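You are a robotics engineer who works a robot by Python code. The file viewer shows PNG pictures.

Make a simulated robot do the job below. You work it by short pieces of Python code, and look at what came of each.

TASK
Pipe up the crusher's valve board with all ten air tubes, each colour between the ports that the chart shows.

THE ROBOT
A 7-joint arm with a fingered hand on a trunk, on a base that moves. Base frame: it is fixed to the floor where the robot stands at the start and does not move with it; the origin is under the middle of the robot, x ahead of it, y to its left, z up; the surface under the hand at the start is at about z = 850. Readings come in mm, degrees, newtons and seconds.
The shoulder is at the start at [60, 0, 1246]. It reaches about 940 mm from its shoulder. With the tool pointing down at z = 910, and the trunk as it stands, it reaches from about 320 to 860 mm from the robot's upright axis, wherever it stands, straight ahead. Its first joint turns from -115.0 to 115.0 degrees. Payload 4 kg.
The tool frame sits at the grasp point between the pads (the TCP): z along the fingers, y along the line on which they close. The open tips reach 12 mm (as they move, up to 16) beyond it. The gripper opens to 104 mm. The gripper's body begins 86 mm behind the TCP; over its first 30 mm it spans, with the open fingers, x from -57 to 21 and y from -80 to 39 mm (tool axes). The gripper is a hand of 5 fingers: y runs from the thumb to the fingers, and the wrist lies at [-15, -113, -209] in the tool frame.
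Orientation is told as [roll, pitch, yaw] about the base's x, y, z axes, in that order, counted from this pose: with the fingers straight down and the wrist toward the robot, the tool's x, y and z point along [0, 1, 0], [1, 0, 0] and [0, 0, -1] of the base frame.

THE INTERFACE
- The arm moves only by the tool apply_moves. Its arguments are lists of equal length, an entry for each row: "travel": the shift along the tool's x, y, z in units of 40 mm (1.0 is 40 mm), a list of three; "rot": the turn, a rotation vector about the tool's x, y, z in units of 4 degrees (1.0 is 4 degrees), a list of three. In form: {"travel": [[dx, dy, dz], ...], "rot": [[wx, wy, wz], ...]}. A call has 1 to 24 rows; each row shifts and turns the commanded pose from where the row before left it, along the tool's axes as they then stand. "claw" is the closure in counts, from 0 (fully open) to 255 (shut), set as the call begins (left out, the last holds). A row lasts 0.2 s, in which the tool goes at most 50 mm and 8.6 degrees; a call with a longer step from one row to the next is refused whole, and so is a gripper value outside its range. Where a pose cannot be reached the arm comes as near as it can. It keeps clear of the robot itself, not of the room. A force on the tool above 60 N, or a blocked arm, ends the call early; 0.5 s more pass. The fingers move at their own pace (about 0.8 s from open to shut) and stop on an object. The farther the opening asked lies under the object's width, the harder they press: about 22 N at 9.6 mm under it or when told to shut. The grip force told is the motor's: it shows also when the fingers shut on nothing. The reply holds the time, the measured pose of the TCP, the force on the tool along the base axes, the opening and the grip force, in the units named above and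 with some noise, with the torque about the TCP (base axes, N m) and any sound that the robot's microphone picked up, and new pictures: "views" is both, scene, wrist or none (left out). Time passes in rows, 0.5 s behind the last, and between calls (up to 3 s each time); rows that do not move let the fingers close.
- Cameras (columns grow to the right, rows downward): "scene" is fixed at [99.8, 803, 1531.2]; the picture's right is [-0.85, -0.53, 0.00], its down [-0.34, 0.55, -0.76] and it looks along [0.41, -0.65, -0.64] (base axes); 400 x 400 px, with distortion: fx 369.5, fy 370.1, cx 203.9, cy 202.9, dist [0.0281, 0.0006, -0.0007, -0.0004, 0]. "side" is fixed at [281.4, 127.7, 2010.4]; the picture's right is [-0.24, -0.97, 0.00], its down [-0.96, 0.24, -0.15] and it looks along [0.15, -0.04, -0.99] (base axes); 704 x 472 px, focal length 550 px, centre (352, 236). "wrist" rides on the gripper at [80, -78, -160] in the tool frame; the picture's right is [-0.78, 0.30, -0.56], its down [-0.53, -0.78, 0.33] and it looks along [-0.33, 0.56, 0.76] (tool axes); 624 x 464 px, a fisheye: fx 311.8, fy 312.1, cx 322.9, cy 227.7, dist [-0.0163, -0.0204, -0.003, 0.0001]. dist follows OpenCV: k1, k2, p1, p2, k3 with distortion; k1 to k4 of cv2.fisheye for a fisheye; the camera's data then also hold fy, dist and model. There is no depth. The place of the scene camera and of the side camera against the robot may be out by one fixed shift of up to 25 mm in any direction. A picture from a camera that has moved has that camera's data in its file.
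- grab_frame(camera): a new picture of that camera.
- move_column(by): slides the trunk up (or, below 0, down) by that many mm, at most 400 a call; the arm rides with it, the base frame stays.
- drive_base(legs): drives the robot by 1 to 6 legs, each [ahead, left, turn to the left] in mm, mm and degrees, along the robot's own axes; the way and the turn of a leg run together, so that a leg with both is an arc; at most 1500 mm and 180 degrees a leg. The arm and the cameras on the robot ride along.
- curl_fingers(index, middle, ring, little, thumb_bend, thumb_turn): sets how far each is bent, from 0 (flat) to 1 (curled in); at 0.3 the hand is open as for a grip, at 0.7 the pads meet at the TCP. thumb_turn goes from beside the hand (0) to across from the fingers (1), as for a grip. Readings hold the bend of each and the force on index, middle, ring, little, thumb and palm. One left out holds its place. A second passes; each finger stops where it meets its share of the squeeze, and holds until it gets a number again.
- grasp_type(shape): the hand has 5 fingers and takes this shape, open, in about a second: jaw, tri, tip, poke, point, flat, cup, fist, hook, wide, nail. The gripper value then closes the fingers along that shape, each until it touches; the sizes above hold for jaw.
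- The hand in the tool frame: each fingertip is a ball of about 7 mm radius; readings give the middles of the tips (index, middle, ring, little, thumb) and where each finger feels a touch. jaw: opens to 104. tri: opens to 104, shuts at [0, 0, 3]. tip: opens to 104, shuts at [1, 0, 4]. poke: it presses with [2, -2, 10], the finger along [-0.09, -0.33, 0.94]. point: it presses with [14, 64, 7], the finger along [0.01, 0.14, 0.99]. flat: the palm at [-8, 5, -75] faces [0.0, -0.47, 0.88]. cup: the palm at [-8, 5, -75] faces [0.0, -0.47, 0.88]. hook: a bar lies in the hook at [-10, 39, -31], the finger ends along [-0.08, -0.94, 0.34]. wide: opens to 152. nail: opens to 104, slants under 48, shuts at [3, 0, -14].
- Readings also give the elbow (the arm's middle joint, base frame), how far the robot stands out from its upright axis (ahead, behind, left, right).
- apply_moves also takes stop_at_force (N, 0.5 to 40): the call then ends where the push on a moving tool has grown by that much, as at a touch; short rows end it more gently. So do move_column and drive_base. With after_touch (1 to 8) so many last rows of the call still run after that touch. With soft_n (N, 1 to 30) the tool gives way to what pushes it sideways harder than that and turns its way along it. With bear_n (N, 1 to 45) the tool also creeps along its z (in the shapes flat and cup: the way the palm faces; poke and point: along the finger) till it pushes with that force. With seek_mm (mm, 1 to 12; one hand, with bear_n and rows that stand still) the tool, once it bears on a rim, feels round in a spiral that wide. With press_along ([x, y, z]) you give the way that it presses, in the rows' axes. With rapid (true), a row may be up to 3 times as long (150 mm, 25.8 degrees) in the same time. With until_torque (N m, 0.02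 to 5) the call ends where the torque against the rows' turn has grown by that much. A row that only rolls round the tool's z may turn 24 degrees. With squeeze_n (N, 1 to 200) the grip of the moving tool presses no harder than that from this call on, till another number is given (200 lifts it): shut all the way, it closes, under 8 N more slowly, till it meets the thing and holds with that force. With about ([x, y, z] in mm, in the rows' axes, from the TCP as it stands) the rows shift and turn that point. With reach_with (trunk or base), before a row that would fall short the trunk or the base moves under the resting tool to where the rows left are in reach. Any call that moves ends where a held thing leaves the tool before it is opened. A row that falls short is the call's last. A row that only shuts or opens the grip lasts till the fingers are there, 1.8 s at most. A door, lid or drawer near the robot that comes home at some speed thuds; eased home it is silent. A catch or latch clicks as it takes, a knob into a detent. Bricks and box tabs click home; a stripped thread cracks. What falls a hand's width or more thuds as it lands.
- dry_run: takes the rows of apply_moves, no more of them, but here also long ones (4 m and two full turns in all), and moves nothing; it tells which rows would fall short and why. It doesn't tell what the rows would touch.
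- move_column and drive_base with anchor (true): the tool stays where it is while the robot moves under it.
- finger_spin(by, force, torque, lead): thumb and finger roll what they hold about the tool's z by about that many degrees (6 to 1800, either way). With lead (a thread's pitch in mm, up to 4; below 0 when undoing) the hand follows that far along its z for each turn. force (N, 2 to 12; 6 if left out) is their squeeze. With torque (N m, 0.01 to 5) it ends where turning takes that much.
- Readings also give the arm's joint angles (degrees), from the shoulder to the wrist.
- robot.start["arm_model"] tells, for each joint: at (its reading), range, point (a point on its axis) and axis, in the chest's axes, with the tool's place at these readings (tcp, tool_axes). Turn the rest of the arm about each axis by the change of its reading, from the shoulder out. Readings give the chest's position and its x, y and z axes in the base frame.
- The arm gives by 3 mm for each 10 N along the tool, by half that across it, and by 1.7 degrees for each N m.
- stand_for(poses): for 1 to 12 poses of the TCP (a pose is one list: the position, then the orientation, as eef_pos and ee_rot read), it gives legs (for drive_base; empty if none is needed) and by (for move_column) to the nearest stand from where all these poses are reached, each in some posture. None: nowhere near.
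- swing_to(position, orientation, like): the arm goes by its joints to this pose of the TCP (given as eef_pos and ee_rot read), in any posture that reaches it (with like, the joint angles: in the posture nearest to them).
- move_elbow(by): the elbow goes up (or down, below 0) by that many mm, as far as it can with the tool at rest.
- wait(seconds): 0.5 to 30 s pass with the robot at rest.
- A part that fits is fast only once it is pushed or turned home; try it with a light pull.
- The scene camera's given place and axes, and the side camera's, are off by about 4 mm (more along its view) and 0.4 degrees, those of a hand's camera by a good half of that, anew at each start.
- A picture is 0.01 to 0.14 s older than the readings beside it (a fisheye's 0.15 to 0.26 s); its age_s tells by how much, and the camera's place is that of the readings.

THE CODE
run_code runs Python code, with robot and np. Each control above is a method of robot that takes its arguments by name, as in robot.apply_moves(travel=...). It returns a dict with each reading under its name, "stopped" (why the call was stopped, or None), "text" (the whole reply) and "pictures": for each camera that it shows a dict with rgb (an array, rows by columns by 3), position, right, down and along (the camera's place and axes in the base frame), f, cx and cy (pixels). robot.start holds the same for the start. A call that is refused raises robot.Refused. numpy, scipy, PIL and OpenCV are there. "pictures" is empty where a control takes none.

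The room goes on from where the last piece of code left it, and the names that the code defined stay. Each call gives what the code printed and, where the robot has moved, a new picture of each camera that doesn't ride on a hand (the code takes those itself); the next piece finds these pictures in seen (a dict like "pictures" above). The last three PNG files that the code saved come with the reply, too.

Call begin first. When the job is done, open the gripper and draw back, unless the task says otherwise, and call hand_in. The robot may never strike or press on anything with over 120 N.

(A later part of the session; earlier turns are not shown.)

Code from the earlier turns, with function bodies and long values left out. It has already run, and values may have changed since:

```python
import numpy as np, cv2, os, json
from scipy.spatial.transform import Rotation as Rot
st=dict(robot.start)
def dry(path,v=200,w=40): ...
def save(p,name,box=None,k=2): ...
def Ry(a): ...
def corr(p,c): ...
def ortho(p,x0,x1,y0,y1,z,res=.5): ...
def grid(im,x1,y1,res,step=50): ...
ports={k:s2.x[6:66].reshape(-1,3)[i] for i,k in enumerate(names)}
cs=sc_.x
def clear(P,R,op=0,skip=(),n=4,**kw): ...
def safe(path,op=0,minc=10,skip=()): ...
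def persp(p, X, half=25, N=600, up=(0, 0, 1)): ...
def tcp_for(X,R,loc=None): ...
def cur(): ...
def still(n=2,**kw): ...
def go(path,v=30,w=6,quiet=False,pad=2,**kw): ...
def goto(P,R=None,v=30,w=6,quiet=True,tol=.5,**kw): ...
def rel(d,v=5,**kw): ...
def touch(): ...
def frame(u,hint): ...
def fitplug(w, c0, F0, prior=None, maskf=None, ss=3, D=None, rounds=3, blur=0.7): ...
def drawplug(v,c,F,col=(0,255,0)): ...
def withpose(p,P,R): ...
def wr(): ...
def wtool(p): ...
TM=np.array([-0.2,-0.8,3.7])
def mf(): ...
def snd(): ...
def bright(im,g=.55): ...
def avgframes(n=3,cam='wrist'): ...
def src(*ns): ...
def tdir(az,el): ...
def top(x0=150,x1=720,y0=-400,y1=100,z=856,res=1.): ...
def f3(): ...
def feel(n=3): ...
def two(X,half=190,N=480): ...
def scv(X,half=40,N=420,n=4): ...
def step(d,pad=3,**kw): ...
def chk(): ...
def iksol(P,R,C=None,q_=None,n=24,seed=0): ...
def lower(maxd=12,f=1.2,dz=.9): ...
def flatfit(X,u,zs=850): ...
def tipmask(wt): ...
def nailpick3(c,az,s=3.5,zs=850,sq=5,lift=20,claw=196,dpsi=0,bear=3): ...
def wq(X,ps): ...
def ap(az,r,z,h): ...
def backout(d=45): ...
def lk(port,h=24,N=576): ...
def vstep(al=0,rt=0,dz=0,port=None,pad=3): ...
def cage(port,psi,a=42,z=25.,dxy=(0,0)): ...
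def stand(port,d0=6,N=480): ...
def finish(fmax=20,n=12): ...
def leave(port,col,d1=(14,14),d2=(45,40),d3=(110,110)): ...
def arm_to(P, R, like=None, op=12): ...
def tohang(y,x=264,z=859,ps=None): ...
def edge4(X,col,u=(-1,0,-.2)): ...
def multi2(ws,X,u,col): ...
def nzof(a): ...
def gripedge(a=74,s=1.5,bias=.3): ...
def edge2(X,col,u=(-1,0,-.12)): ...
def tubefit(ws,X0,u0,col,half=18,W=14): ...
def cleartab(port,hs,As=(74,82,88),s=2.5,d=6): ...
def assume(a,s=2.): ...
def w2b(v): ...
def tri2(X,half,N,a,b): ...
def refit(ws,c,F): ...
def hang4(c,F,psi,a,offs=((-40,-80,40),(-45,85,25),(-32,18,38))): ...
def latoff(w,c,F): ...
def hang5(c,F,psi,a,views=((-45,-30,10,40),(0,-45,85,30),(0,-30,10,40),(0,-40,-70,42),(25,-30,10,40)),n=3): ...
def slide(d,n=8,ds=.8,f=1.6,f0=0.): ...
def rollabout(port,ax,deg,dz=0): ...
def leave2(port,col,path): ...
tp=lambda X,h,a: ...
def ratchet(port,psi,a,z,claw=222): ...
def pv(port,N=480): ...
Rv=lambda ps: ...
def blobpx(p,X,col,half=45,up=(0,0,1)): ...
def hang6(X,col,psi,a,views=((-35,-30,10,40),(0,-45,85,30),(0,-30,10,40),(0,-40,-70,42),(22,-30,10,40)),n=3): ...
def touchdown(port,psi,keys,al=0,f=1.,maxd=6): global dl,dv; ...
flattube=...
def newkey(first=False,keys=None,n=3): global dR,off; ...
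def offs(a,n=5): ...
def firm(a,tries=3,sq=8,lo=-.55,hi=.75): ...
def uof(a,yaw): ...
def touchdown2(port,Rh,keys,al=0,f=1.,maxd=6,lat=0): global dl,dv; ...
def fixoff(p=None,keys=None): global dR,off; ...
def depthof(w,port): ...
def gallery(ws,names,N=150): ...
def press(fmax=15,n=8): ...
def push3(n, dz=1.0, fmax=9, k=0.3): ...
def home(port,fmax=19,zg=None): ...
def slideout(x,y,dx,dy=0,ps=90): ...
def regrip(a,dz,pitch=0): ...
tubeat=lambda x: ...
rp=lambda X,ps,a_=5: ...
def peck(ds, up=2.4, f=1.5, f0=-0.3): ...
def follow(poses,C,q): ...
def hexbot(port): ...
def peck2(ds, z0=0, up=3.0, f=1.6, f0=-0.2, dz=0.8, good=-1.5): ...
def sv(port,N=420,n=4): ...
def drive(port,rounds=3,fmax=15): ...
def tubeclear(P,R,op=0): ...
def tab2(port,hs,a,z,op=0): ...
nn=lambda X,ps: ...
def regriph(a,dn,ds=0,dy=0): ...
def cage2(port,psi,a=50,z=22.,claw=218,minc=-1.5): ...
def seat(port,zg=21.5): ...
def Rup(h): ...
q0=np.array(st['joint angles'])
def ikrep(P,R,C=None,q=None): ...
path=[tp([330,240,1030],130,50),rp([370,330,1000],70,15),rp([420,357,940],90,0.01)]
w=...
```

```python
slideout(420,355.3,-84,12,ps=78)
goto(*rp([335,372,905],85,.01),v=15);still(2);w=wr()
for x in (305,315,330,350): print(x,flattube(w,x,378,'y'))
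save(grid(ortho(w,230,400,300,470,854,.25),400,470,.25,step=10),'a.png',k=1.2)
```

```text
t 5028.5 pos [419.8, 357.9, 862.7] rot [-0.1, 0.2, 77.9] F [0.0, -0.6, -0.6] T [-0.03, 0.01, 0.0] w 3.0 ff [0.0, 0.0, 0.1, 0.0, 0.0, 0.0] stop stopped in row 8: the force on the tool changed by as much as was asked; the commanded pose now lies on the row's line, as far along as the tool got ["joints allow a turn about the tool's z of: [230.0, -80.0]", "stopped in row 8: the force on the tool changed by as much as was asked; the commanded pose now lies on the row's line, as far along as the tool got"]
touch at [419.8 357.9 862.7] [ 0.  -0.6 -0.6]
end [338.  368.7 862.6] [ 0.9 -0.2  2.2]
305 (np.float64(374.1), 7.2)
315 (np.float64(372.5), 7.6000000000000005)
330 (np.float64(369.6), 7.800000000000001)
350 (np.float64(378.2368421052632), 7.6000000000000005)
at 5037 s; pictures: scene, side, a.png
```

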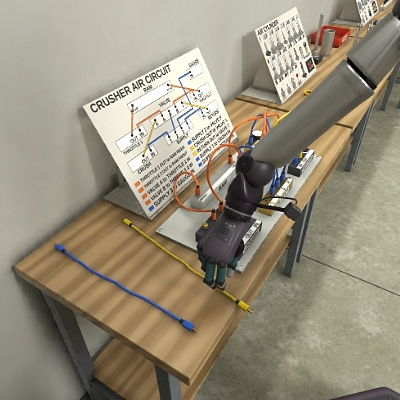

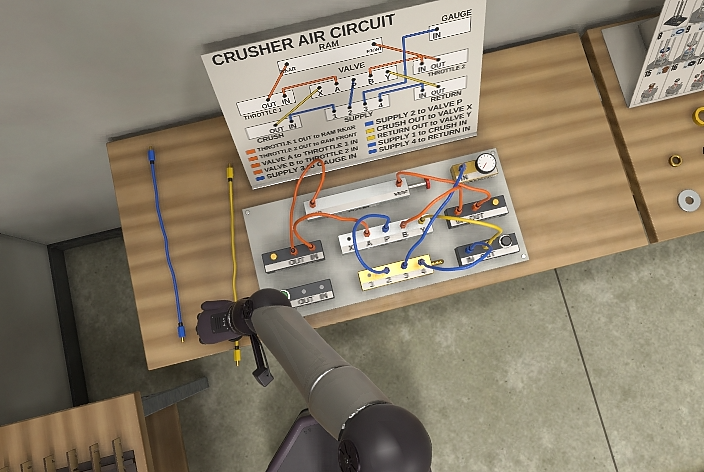

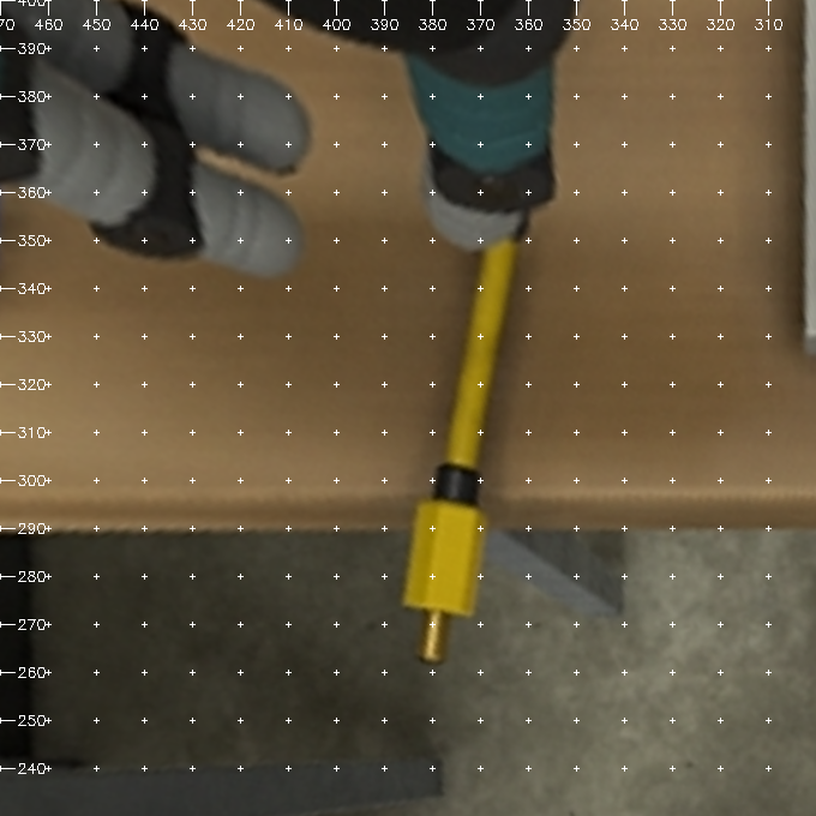

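```python
still(3,claw=248,squeeze_n=8)
slideout(345,366.8,-13,2,ps=80)
goto(*rp([335,372,905],85,.01),v=15);still(2);w=wr()
for x in (305,315,330): print(x,flattube(w,x,378,'y'))
save(grid(ortho(w,230,400,300,470,854,.25),400,470,.25,step=10),'a.png',k=1.2)
```

```text
t 5041.8 pos [345.6, 367.5, 862.0] rot [0.1, 0.2, 80.2] F [0.1, -0.2, 0.4] T [0.01, -0.01, 0.01] w 4.3 ff [0.0, 0.1, 0.1, 0.0, 0.0, 0.1] stop stopped in row 8: the force on the tool changed by as much as was asked; the commanded pose now lies on the row's line, as far along as the tool got ["joints allow a turn about the tool's z of: [360.0, -130.0]", "stopped in row 8: the force on the tool changed by as much as was asked; the commanded pose now lies on the row's line, as far along as the tool got"]
touch at [345.6 367.5 862. ] [ 0.1 -0.2  0.4]
end [332.1 369.1 862.6] [ 1.1 -0.1  2.4]
305 (np.float64(372.4), 7.0)
315 (np.float64(371.1), 7.6000000000000005)
330 (np.float64(368.7), 7.6000000000000005)
at 5049 s; pictures: scene, side, a.png
```

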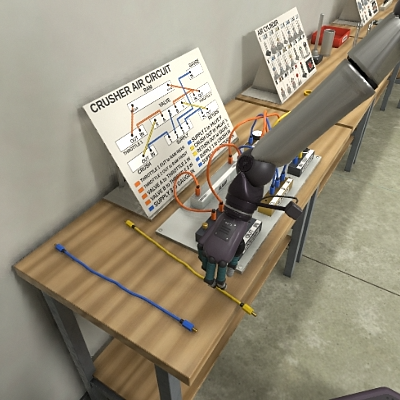

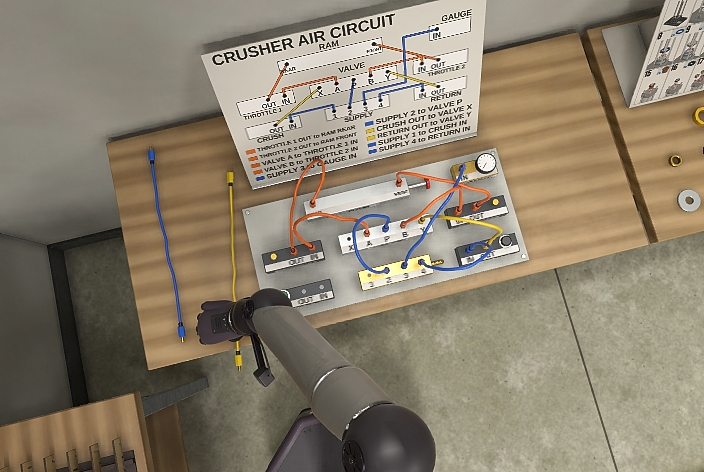

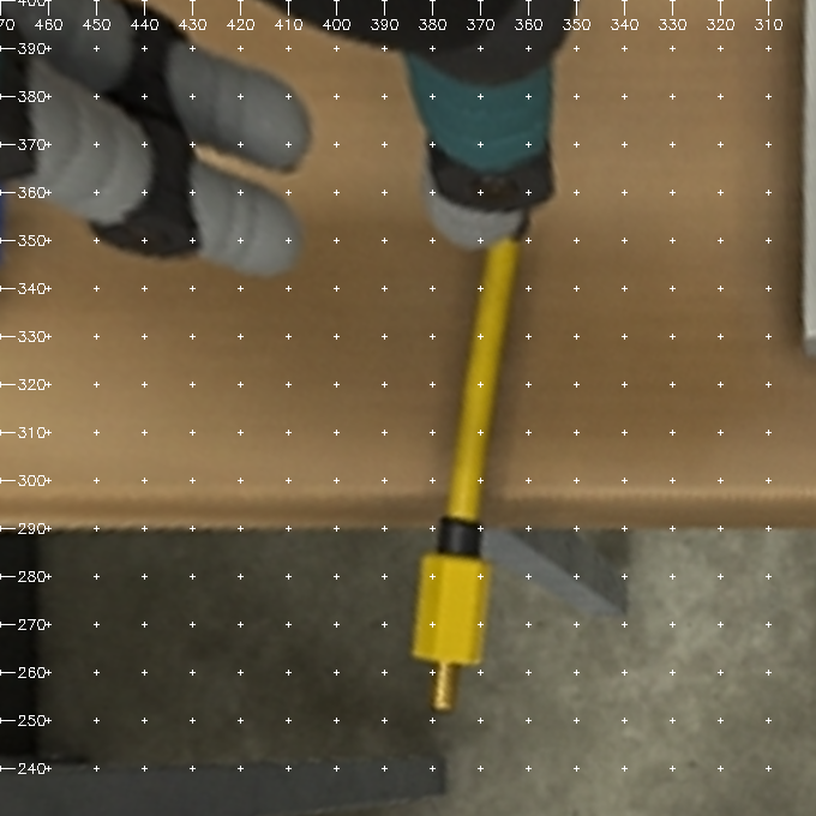

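```python
still(3,claw=192,squeeze_n=20);T=np.array(st['fingertips']);print(T)
IM=(T[0]+T[1])/2;TH=T[4]
def fp(Xi,ps,pit):
    # index/middle midpoint at Xi, thumb side raised by pit degrees
    R=Rv(ps);R=Rot.from_rotvec(R[:,0]*pit,degrees=True).as_matrix()@R
    return (np.array(Xi,float)-R@IM,R)
Xi=np.array([313,371.3,858.])
for pit in (14,0,-20,-35):
    P,R=fp(Xi,-7,pit);print(pit,(P+R@TH).round(1),(P+R@T[0]).round(1),(P+R@T[1]).round(1),clear(P,R,op=14,n=3))
path=[fp(Xi+[0,0,70],40,5),fp(Xi+[0,0,40],-7,14),fp(Xi+[0,0,16],-7,14)]
print(dry(path+[fp(Xi,-7,14),fp(Xi,-7,-35)]))
```

```text
[[  9.5  19.3   4.2]
 [ -8.9  19.7   4.8]
 [-24.4  -7.1 -55. ]
 [-35.9  -8.1 -61.3]
 [  0.8 -19.9   3.1]]
14 [275.5 376.4 868.9] [314.  380.4 858.3] [312.  362.2 857.7] [(1.6, 'index', 'table'), (1.6, 'mid', 'table'), (24.2, 'thumb', 'table')]
0 [274.  376.6 859.4] [313.9 380.5 858.3] [312.1 362.1 857.7] [(1.5, 'index', 'table'), (1.5, 'mid', 'table'), (20.9, 'thumb', 'table')]
-20 [275.8 376.4 845.8] [313.8 380.5 858.2] [312.2 362.1 857.8] [(1.3, 'index', 'table'), (1.3, 'mid', 'table'), (17.4, 'thumb', 'table')]
-35 [280.2 375.8 836.5] [313.8 380.5 858.1] [312.2 362.1 857.9] [(1.1, 'index', 'table'), (1.1, 'mid', 'table'), (13.0, 'thumb', 'table')]
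every row is in reach
fingertips at the last pose, as now bent (base frame): [[313.0, 379.0, 860.0], [311.0, 361.0, 860.0], [254.0, 352.0, 893.0], [248.0, 341.0, 897.0], [279.0, 374.0, 838.0]]
at 5050 s; pictures: scene, side
```

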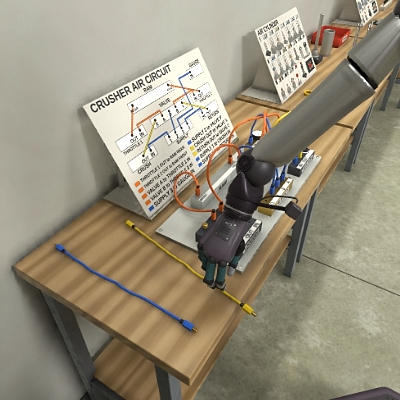

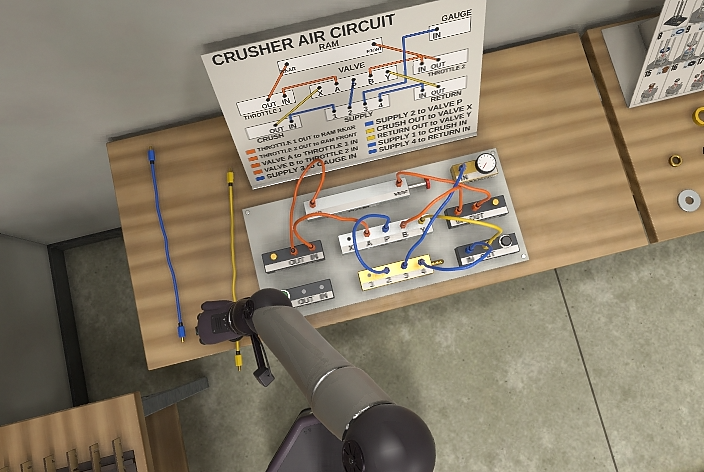

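```python
if safe(path,op=14,minc=8):
    go(path[:2],v=20,quiet=True);goto(*path[2],v=8,tol=.4);still(2);w=wr()
    for x in (303,313,323): print(x,flattube(w,x,372,'y'))
    P,R=cur();print([(P+R@np.array(st['fingertips'][j])).round(1) for j in (0,1,4)])
    save(np.hstack([bright(persp(w,[292,374,858],50,500)['rgb'],.8),scv([292,374,858],50,500)['rgb']]),'a.png',k=1)
```

```text
303 (np.float64(373.5), 6.800000000000001)
313 (np.float64(381.9), 8.4)
323 (np.float64(378.55686274509804), 10.200000000000001)
[array([313.9, 380.4, 874.6]), array([312. , 362.2, 873.9]), array([275.4, 376.4, 885.1])]
at 5057 s; pictures: scene, side, a.png
```

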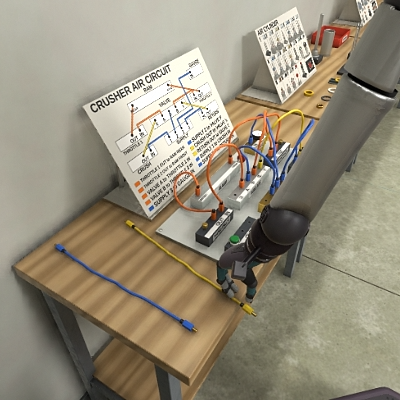

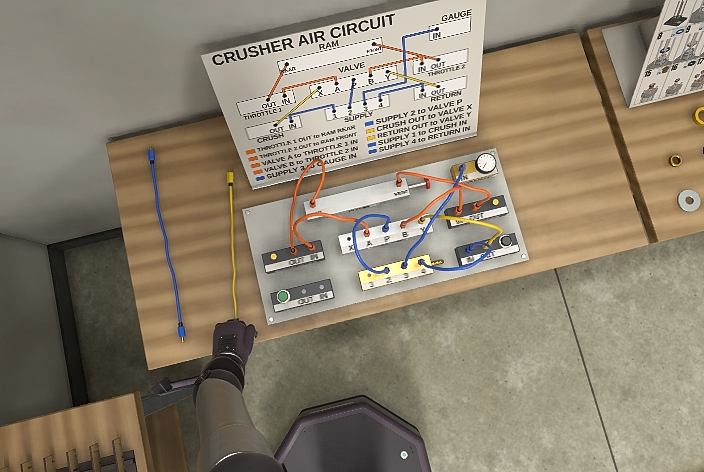

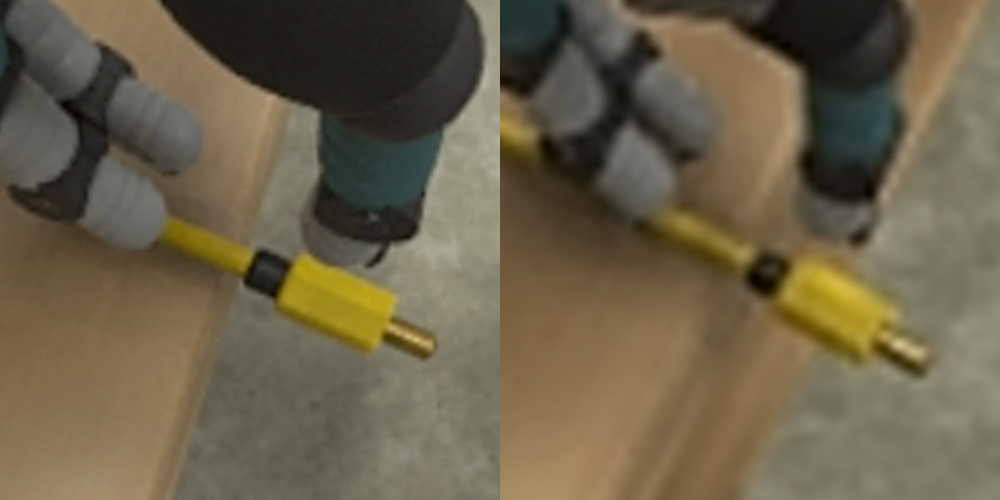

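```python
Xi=np.array([313,371.7,858.])
goto(*fp(Xi+[0,0,5],-7,14),v=4,tol=.4)
z=lower(8,f=1.5,dz=.9);f3()
P,R=cur();print([(P+R@np.array(st['fingertips'][j])).round(1) for j in (0,1,4)]);w=wr()
save(np.hstack([bright(persp(w,[292,374,852],50,500)['rgb'],.8),scv([292,374,852],50,500)['rgb']]),'a.png',k=1)
```

```text
lowered 7.2 [0.6, 0.2, 0.1, 0.2, 0.2, 0.5, 1.5, 4.1] [ 0.8 -0.3  3.8]
bend [0.61, 0.6, 0.61] ff [3.9, 0.1, 0.0] tips [[9.3, 18.5, 3.8], [-8.9, 19.7, 4.8], [0.8, -19.9, 3.1]] ['touch: [[5.5, 20.0, 11.9], -, -, -, -]'] F [0.6, -0.1, 4.5]
[array([313.6, 380.7, 856.9]), array([312.3, 362.5, 855.7]), array([275.7, 376.8, 866.9])]
at 5065 s; pictures: scene, side, a.png
```

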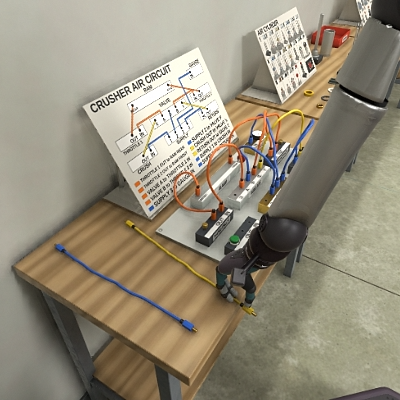

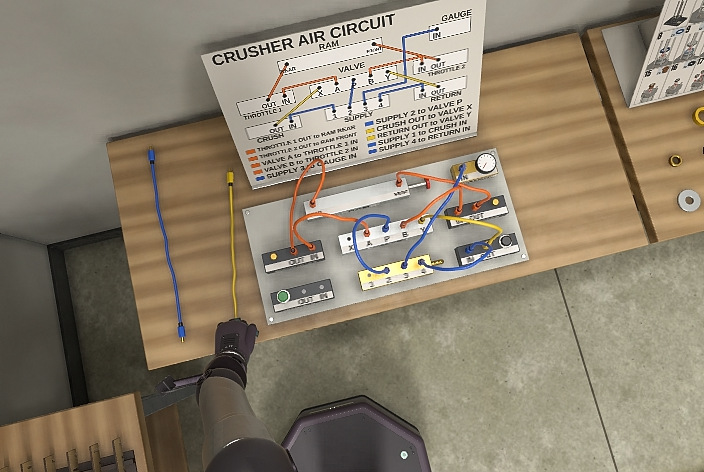

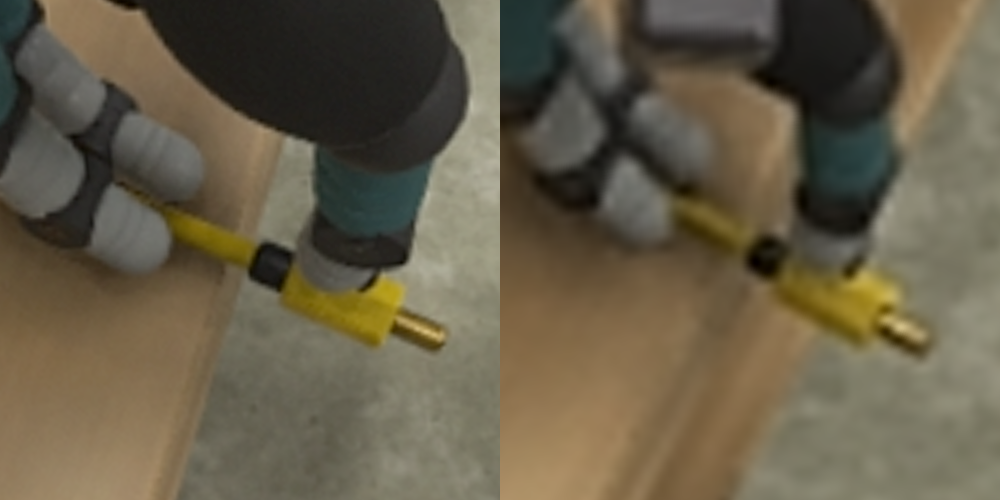

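```python
step([0,0,.6],pad=2);f3();w=withpose(avgframes(2),*cur())
fl=lambda c,F:np.array([(c[2]-851.5)/1.,(F[2,2]+.1)/.1])
c,F,e=fitplug(w,np.array([273,376,851.5]),frame([-1,.1,-.1],[0,1,0]),prior=fl,rounds=3,maskf=tipmask(wtool(w)));print(c,F[:,2]*100,e)
s=corr(avgframes(4,'side'),cs)
save(np.hstack([bright(drawplug(persp(w,[292,374,852],50,500),c,F),.8),drawplug(scv([292,374,852],50,500),c,F)]),'a.png',k=1)
```

```text
bend [0.6, 0.6, 0.61] ff [3.6, 0.0, 0.1] tips [[9.3, 18.5, 3.8], [-8.9, 19.7, 4.8], [0.8, -19.9, 3.1]] ['touch: [[4.3, 20.2, 11.6], -, -, -, -]'] F [0.2, -0.1, 4.6]
[272.  378.  850.4] [-97.1   6.2 -23.1] 0.4561018068363395
at 5066 s; pictures: scene, side, a.png
```

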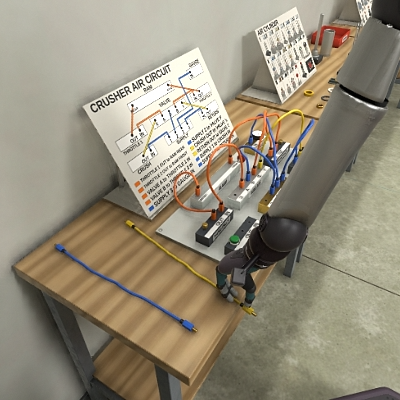

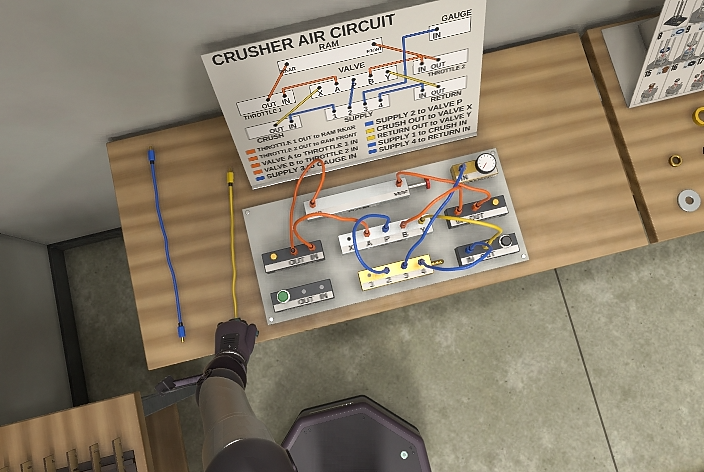

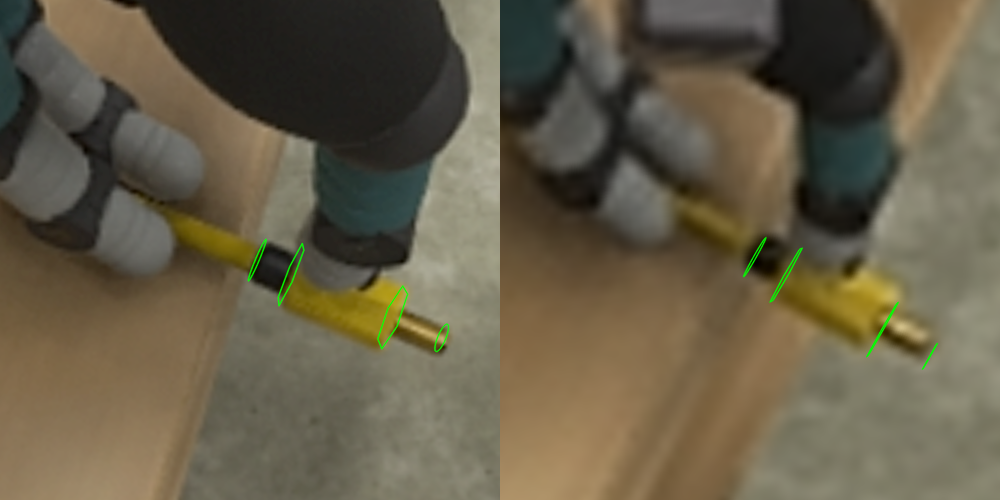

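```python
P,R=cur();Xi=P+R@IM;print(Xi);ims=[]
for pit in (4,-6,-16):
    go([fp(Xi,-7,pit)],v=3,w=2.5,quiet=True);print(pit,mf(),[st['finger forces'][j] for j in (0,1,4)],touch(),snd())
    ims.append(bright(persp(wr(),[290,375,848],45,400)['rgb'],.8))
save(np.hstack(ims),'a.png',k=1)
```

```text
[313.3 371.7 856.6]
4 [-0.6 -0.7  4.6] [3.6, 0.0, 0.3] ['touch: [[9.2, 20.9, 12.6], -, -, -, [2.4, -21.8, 12.2]]'] []
-6 [-0.7 -0.3  4. ] [0.8, 0.9, 0.8] ['touch: [[13.0, 20.7, 12.0], [-13.5, 17.9, 11.6], -, -, [3.2, -21.8, 10.7]]'] []
-16 [-0.2 -0.8  3.6] [0.1, 3.2, 0.3] ['touch: [-, [-10.4, 16.7, 11.8], -, -, -]'] []
at 5072 s; pictures: scene, side, a.png
```

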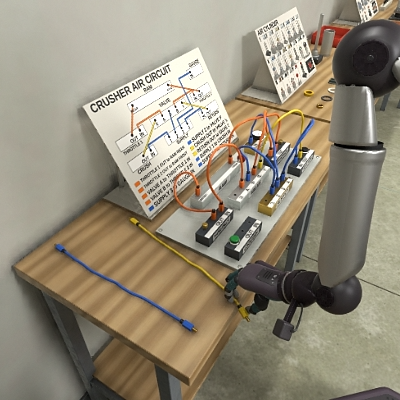

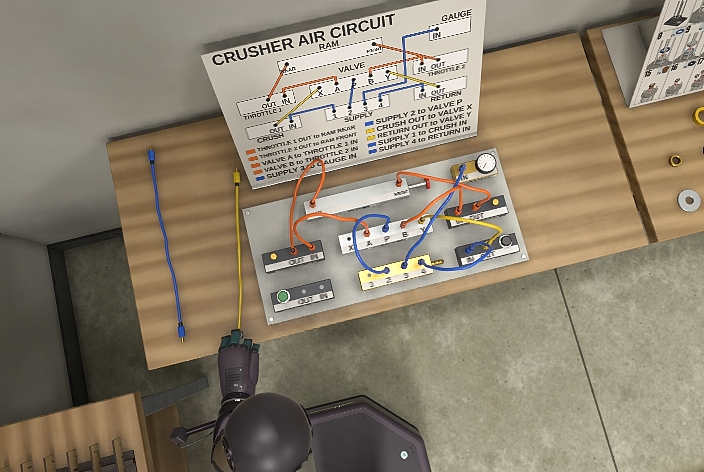

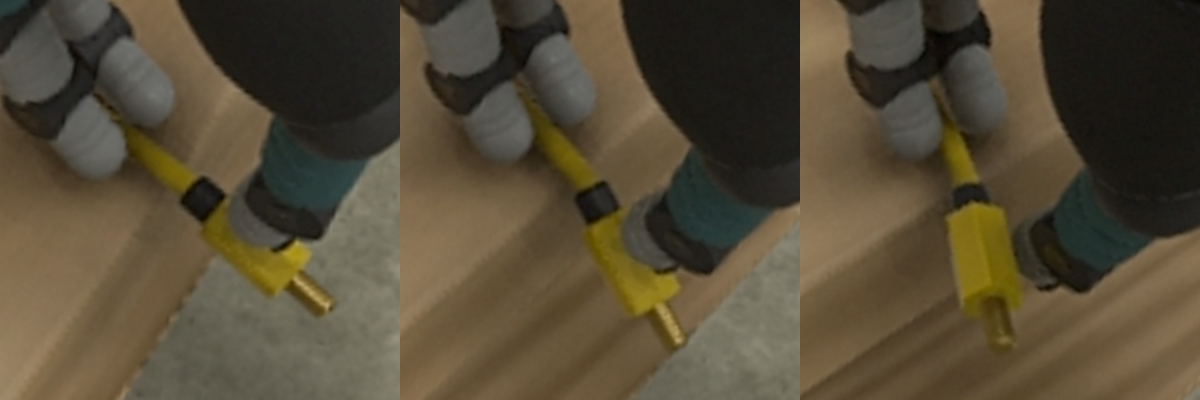

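```python
rel([0,-1.5,8],v=3,quiet=True);rel([0,-3,40],v=8,quiet=True)
path=[rp([300,372,930],30,.01),rp([325,372,905],85,.01)]
if safe(path,op=14,minc=8):
    go(path,v=20,quiet=True);goto(*path[-1]);still(2);w=wr()
    for x in (303,313,323): print(x,flattube(w,x,376,'y'))
    save(grid(ortho(w,230,400,300,470,854,.25),400,470,.25,step=10),'a.png',k=1.2)
def fq(Xt,ps,pit):
    # thumb ball at Xt, finger side lowered by pit degrees
    R=Rv(ps);R=Rot.from_rotvec(R[:,0]*pit,degrees=True).as_matrix()@R
    return (np.array(Xt,float)-R@TH,R)
Xt=np.array([309,373,863.])
for pit in (-8,0,20,40):
    P,R=fq(Xt,172,pit);print(pit,(P+R@T[0]).round(1),(P+R@T[1]).round(1),clear(P,R,op=14,n=3))
print(dry([fq(Xt+[0,0,40],130,0),fq(Xt+[0,0,40],172,-8),fq(Xt,172,-8),fq(Xt,172,40)]))
```

```text
303 (np.float64(377.9), 7.6000000000000005)
313 (np.float64(374.9), 8.0)
323 (np.float64(371.8), 7.800000000000001)
-8 [269.2 369.8 867.4] [271.3 388.1 866.8] [(6.1, 'thumb', 'table'), (26.0, 'mid', 'table'), (28.0, 'index', 'table')]
0 [269.  369.8 861.9] [271.1 388.1 861.3] [(6.1, 'thumb', 'table'), (23.6, 'mid', 'table'), (25.9, 'index', 'table')]
20 [271.7 369.5 848.6] [274.1 387.7 847.9] [(6.1, 'thumb', 'table'), (18.5, 'mid', 'table'), (20.9, 'index', 'table')]
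40 [278.8 368.5 837. ] [281.4 386.7 836.2] [(6.1, 'thumb', 'table'), (11.6, 'mid', 'table'), (14.0, 'index', 'table')]
every row is in reach
fingertips at the last pose, as now bent (base frame): [[278.0, 370.0, 837.0], [280.0, 387.0, 837.0], [265.0, 405.0, 899.0], [264.0, 416.0, 905.0], [309.0, 374.0, 864.0]]
at 5081 s; pictures: scene, side, a.png
```

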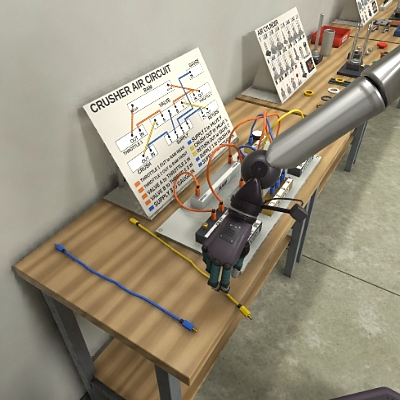

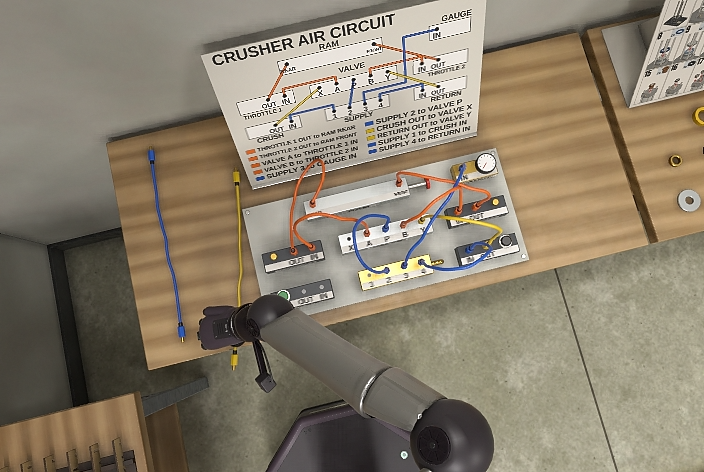

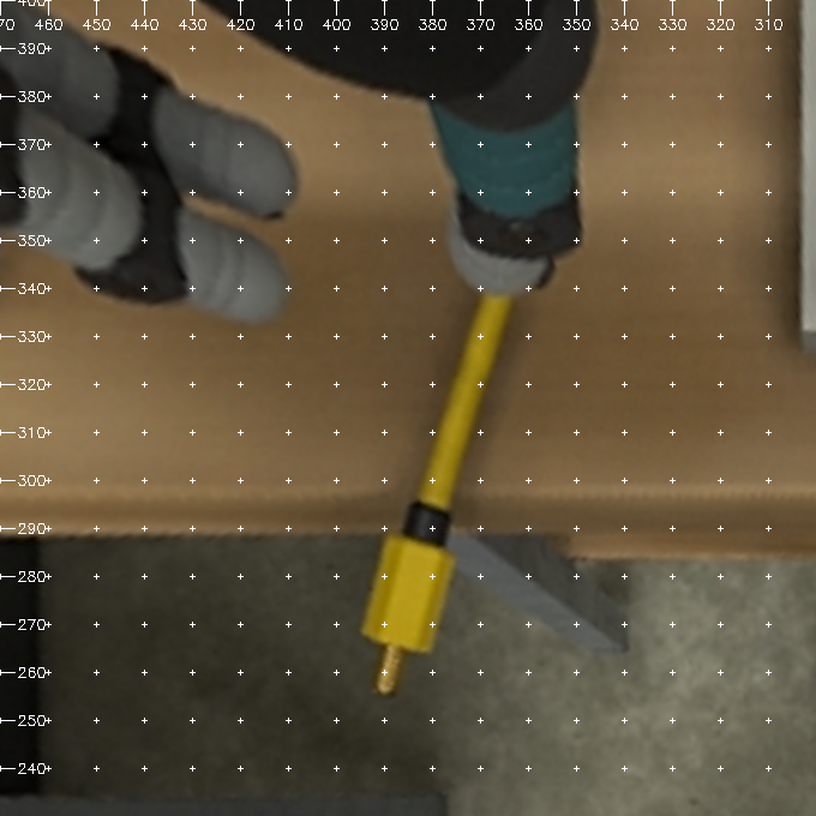

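```python
Xt=np.array([313,375.3,863.])
path=[fq(Xt+[0,0,50],125,0),fq(Xt+[0,0,35],165,-10),fq(Xt+[0,0,8],165,-10)]
if safe(path,op=14,minc=8):
    go(path[:2],v=20,quiet=True);goto(*path[2],v=8,tol=.4);still(2);T=np.array(st['fingertips']);TH=T[4];IM=(T[0]+T[1])/2;w=wr()
    for x in (300,305): print(x,flattube(w,x,376,'y'))
    P,R=cur();print([(P+R@np.array(st['fingertips'][j])).round(1) for j in (0,1,4)])
    save(np.hstack([bright(persp(w,[292,380,858],50,500)['rgb'],.8),scv([292,380,858],50,500)['rgb']]),'a.png',k=1)
```

```text
300 (np.float64(377.6), 8.6)
305 (np.float64(375.3), 6.4)
[array([272.9, 378.5, 877.5]), array([277.3, 395. , 877.7]), array([315. , 375.5, 871.3])]
at 5086 s; pictures: scene, side, a.png
```

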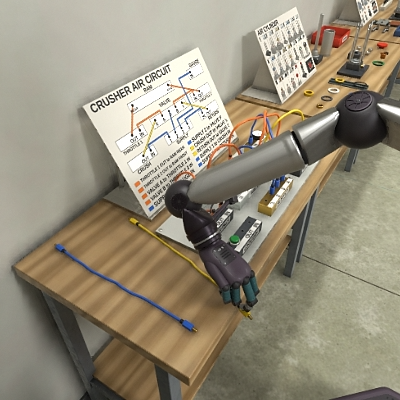

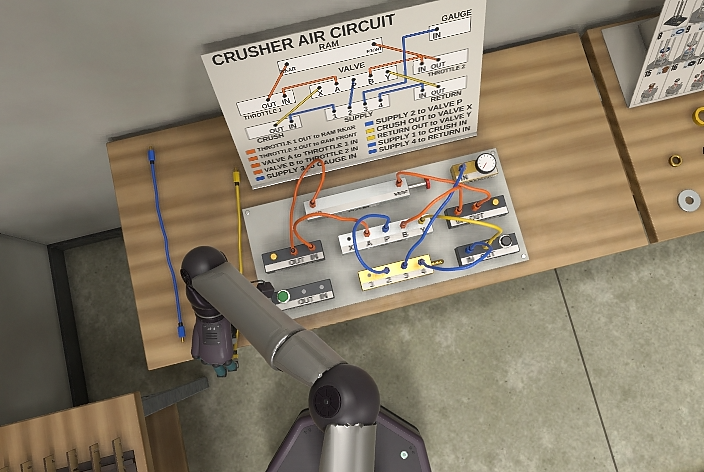

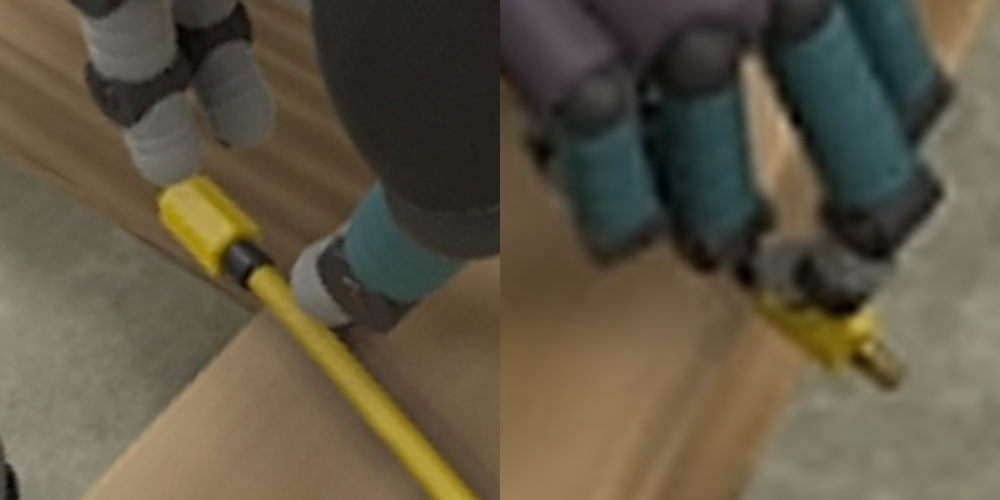

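```python
Xt=np.array([313.5,374.4,863.])
goto(*fq(Xt+[0,0,4],165,-10),v=4,tol=.4)
z=lower(8,f=2.2,dz=.8);O,Ff=feel(5);print(O[2],Ff);f3()
P,R=cur();print([(P+R@np.array(st['fingertips'][j])).round(1) for j in (0,1,4)],R@O[2]);w=wr()
save(np.hstack([bright(persp(w,[292,380,852],50,500)['rgb'],.8),scv([292,380,852],50,500)['rgb']]),'a.png',k=1)
```

```text
lowered 4.0 [-0.8, -0.4, 0.5, 0.8, 3.9] [ 0.5 -0.1  4.4]
[nan nan nan] [0.  0.1 0. ]
bend [0.6, 0.6, 0.6] ff [0.1, 0.1, 0.0] tips [[8.2, 20.1, 3.6], [-8.8, 20.2, 3.5], [0.5, -19.9, 2.3]] [] F [-1.2, -0.1, 5.0]
[array([271.1, 377.9, 869.7]), array([275.5, 394.3, 869.8]), array([311.4, 375. , 864.1])] [nan nan nan]
at 5094 s; pictures: scene, side, a.png
```

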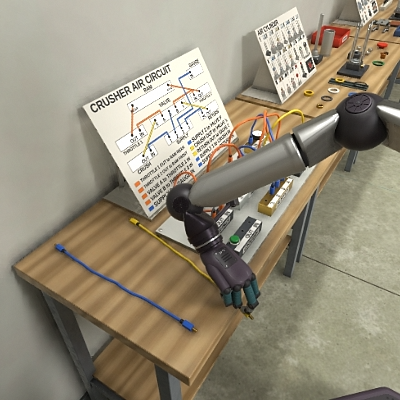

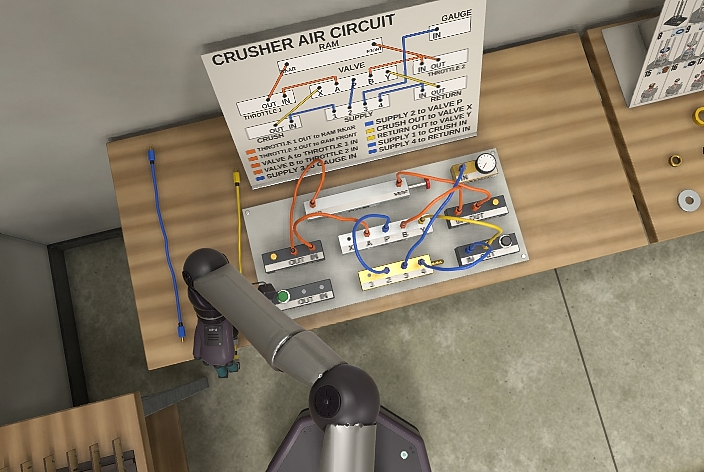

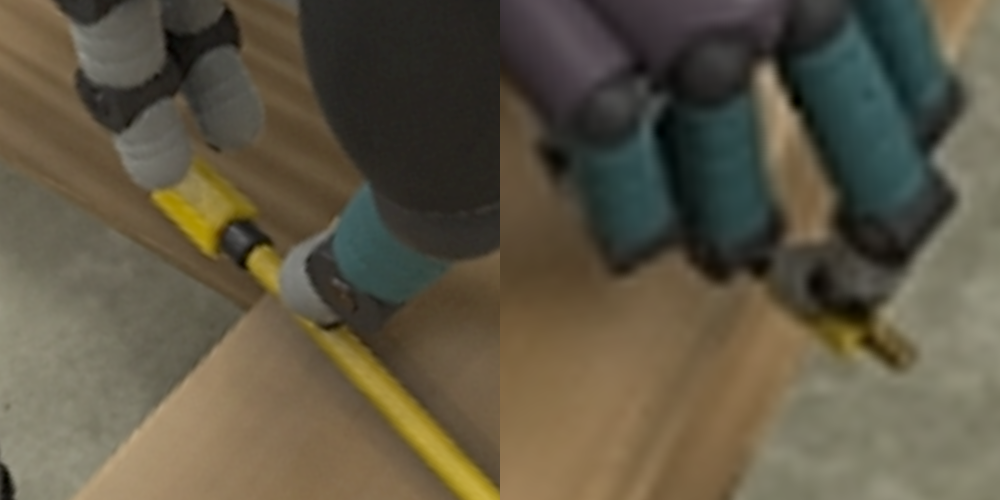

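```python
go([(cur()[0]+tdir(165,0)*5,cur()[1])],v=2,quiet=True);print(mf())
P,R=cur();Xt=P+R@TH;print(Xt);ims=[]
for pit in (2,12,22):
    go([fq(Xt,165,pit)],v=3,w=2.5,quiet=True);print(pit,mf(),[st['finger forces'][j] for j in (0,1,4)],touch(),snd())
    ims.append(bright(persp(wr(),[288,381,848],45,400)['rgb'],.8))
save(np.hstack(ims),'a.png',k=1)
```

```text
[ 1.6 -0.4  6.8]
[308.5 375.9 863.9]
2 [2.  0.1 3. ] [0.1, 0.1, 0.1] [] []
12 [-2.   0.7  4.7] [0.4, 0.5, 0.1] ['touch: [[4.9, 21.3, 11.8], [-4.1, 17.5, 12.1], -, -, -]'] []
22 [-2.7  0.1  3.7] [1.0, 0.3, 0.1] ['touch: [[4.4, 22.4, 12.2], [-5.2, 16.8, 11.5], -, -, -]'] []
at 5101 s; pictures: scene, side, a.png
```

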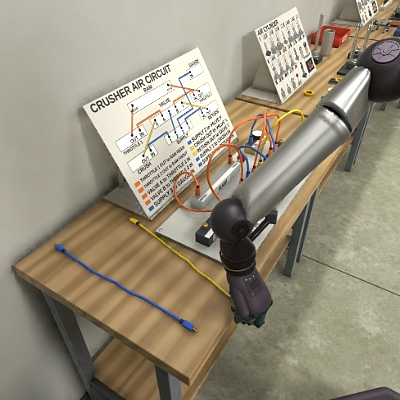

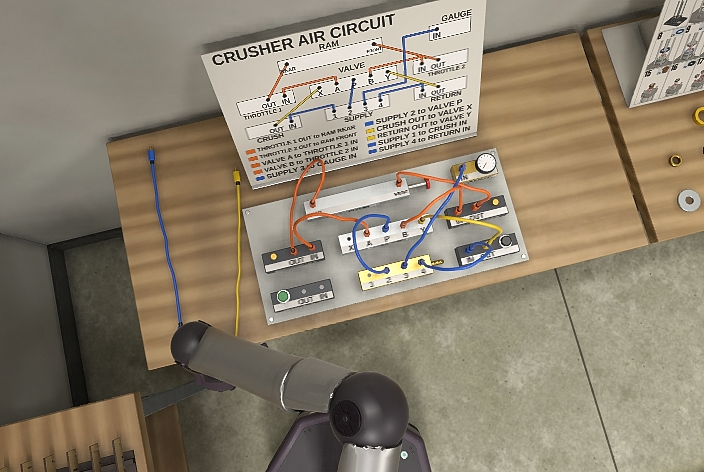

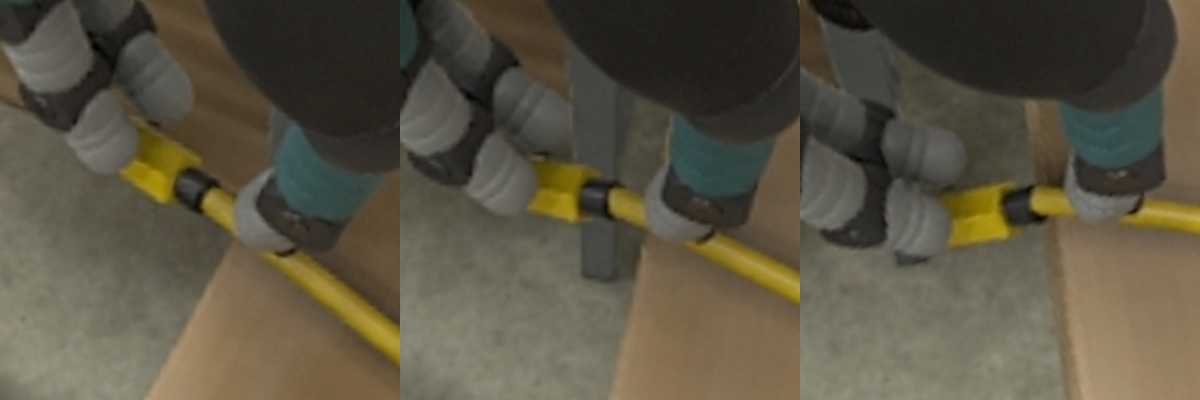

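```python
ims=[]
for pit in (30,38,45):
    go([fq(Xt,165,pit)],v=3,w=2.5,quiet=True);print(pit,mf(),[st['finger forces'][j] for j in (0,1,4)],touch(),snd())
    ims.append(bright(persp(wr(),[288,381,845],45,400)['rgb'],.8))
    if max(st['finger forces'][:2])>3.5: break
save(np.hstack(ims),'a.png',k=1);save(scv([288,381,845],60,500)['rgb'],'b.png',k=1)
```

```text
30 [-4.   0.   3.5] [2.4, 2.2, 0.0] ['touch: [[5.1, 22.0, 12.3], [-4.1, 18.1, 12.3], -, -, -]'] []
38 [-6.4 -0.1  4.6] [3.4, 2.9, 0.0] ['touch: [[4.3, 22.6, 12.8], [-4.4, 17.4, 11.6], -, -, -]'] []
45 [-8.7  1.1  6.3] [4.2, 3.3, 0.1] ['touch: [[4.5, 21.1, 11.7], [-4.6, 17.8, 12.1], -, -, -]'] []
at 5107 s; pictures: scene, side, a.png, b.png
```

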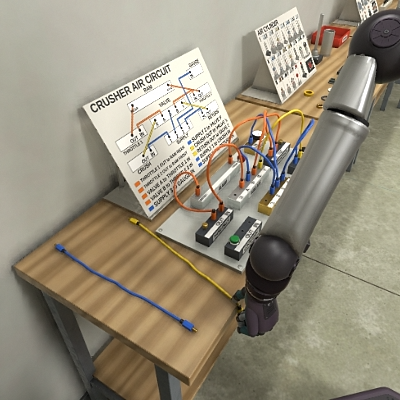

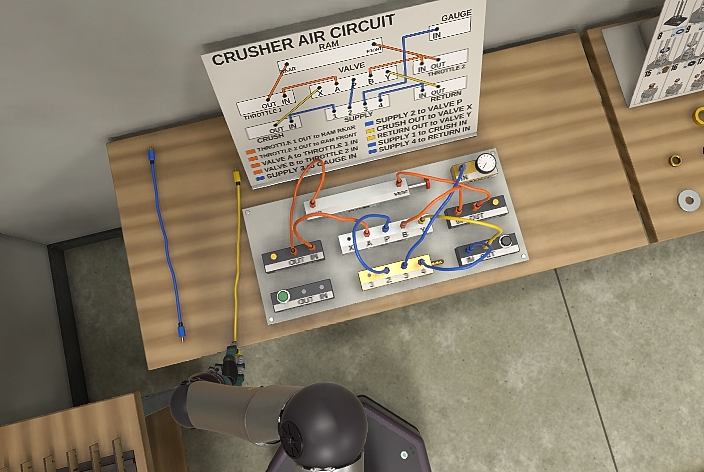

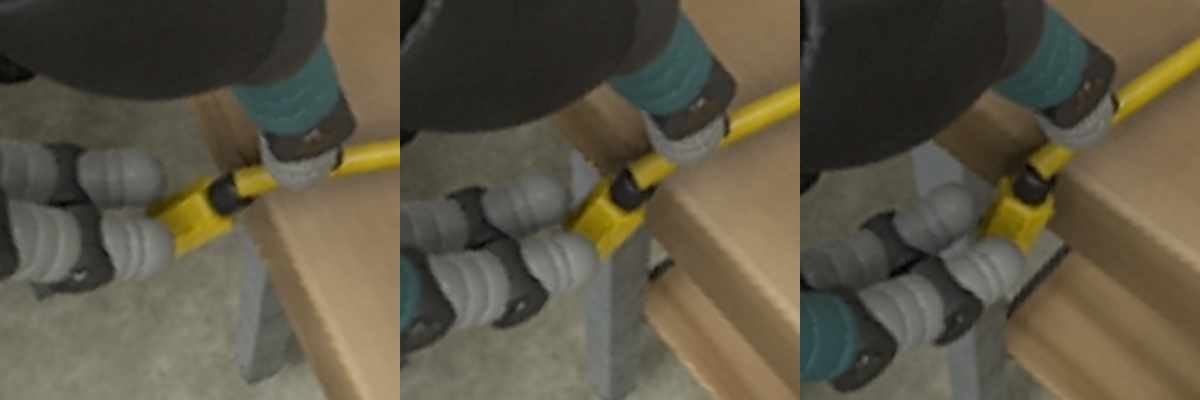

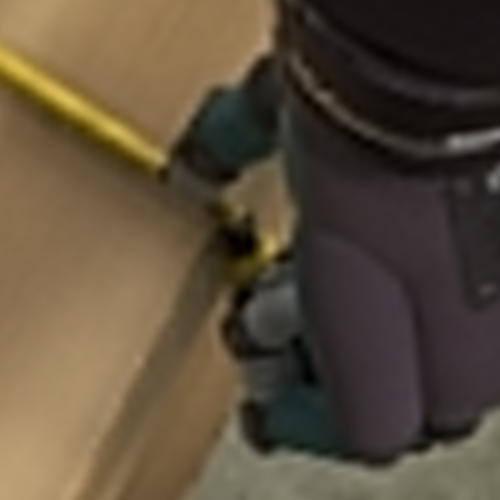

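```python
ims=[]
for pit in (28,12):
    go([fq(Xt,165,pit)],v=3,w=3,quiet=True);print(pit,mf(),[st['finger forces'][j] for j in (0,1,4)],touch(),snd())
    ims.append(bright(persp(wr(),[288,381,845],45,400)['rgb'],.8))
save(np.hstack(ims),'a.png',k=1)
```

```text
28 [-5.3  0.2  4.5] [2.0, 1.4, 0.1] ['touch: [[3.8, 21.0, 12.5], [-4.8, 18.4, 12.3], -, -, -]'] []
12 [-0.1 -0.6  4.7] [0.7, 0.5, 0.0] ['touch: [[5.0, 20.9, 12.0], [-5.3, 18.1, 12.5], -, -, -]'] []
at 5111 s; pictures: scene, side, a.png
```

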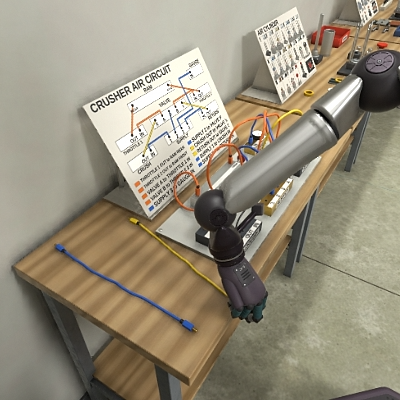

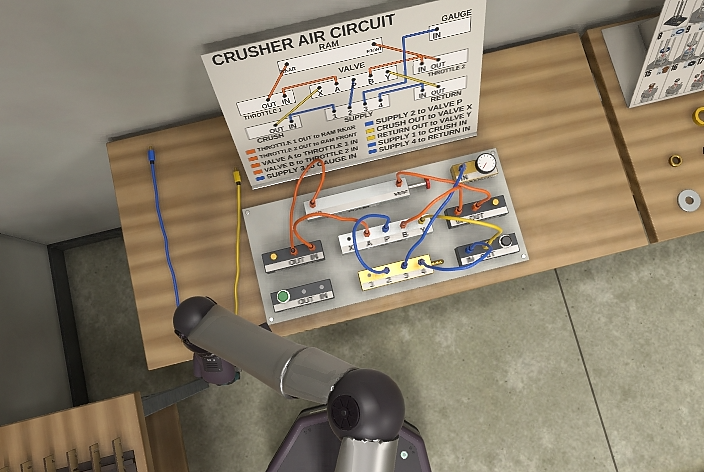

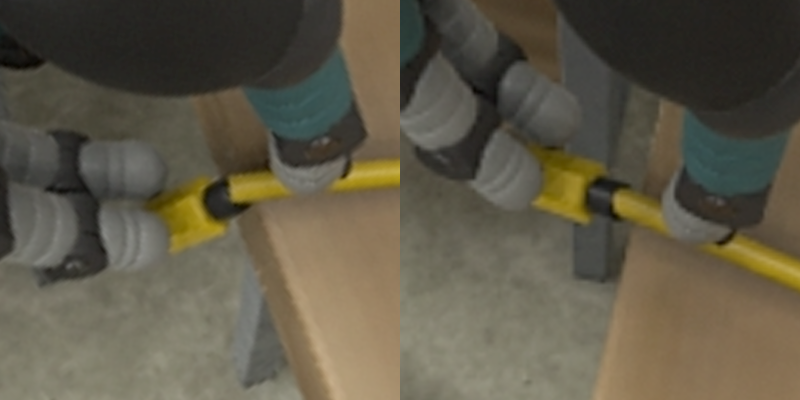

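```python
go([fq(Xt,165,-6)],v=3,w=3,quiet=True);rel([0,0,35],v=6,quiet=True)
path=[rp([340,372,935],120,.01),rp([400,352,905],80,.01)]
if safe(path,op=14,minc=8):
    go(path,v=20,quiet=True);still(3,claw=248,squeeze_n=8);goto(*path[-1]);still(2);w=wr()
    for x in (305,340,380,400,415): print(x,flattube(w,x,378-(x-305)*.27,'y'))
    save(top(200,760,240,560,z=854,res=.8),'a.png',k=1.2)
```

```text
305 (np.float64(376.8), 7.4)
340 (np.float64(367.85), 7.6000000000000005)
380 (np.float64(357.85), 7.2)
400 (np.float64(355.05), 7.6000000000000005)
415 (np.float64(351.6), 7.2)
at 5123 s; pictures: scene, side, a.png
```

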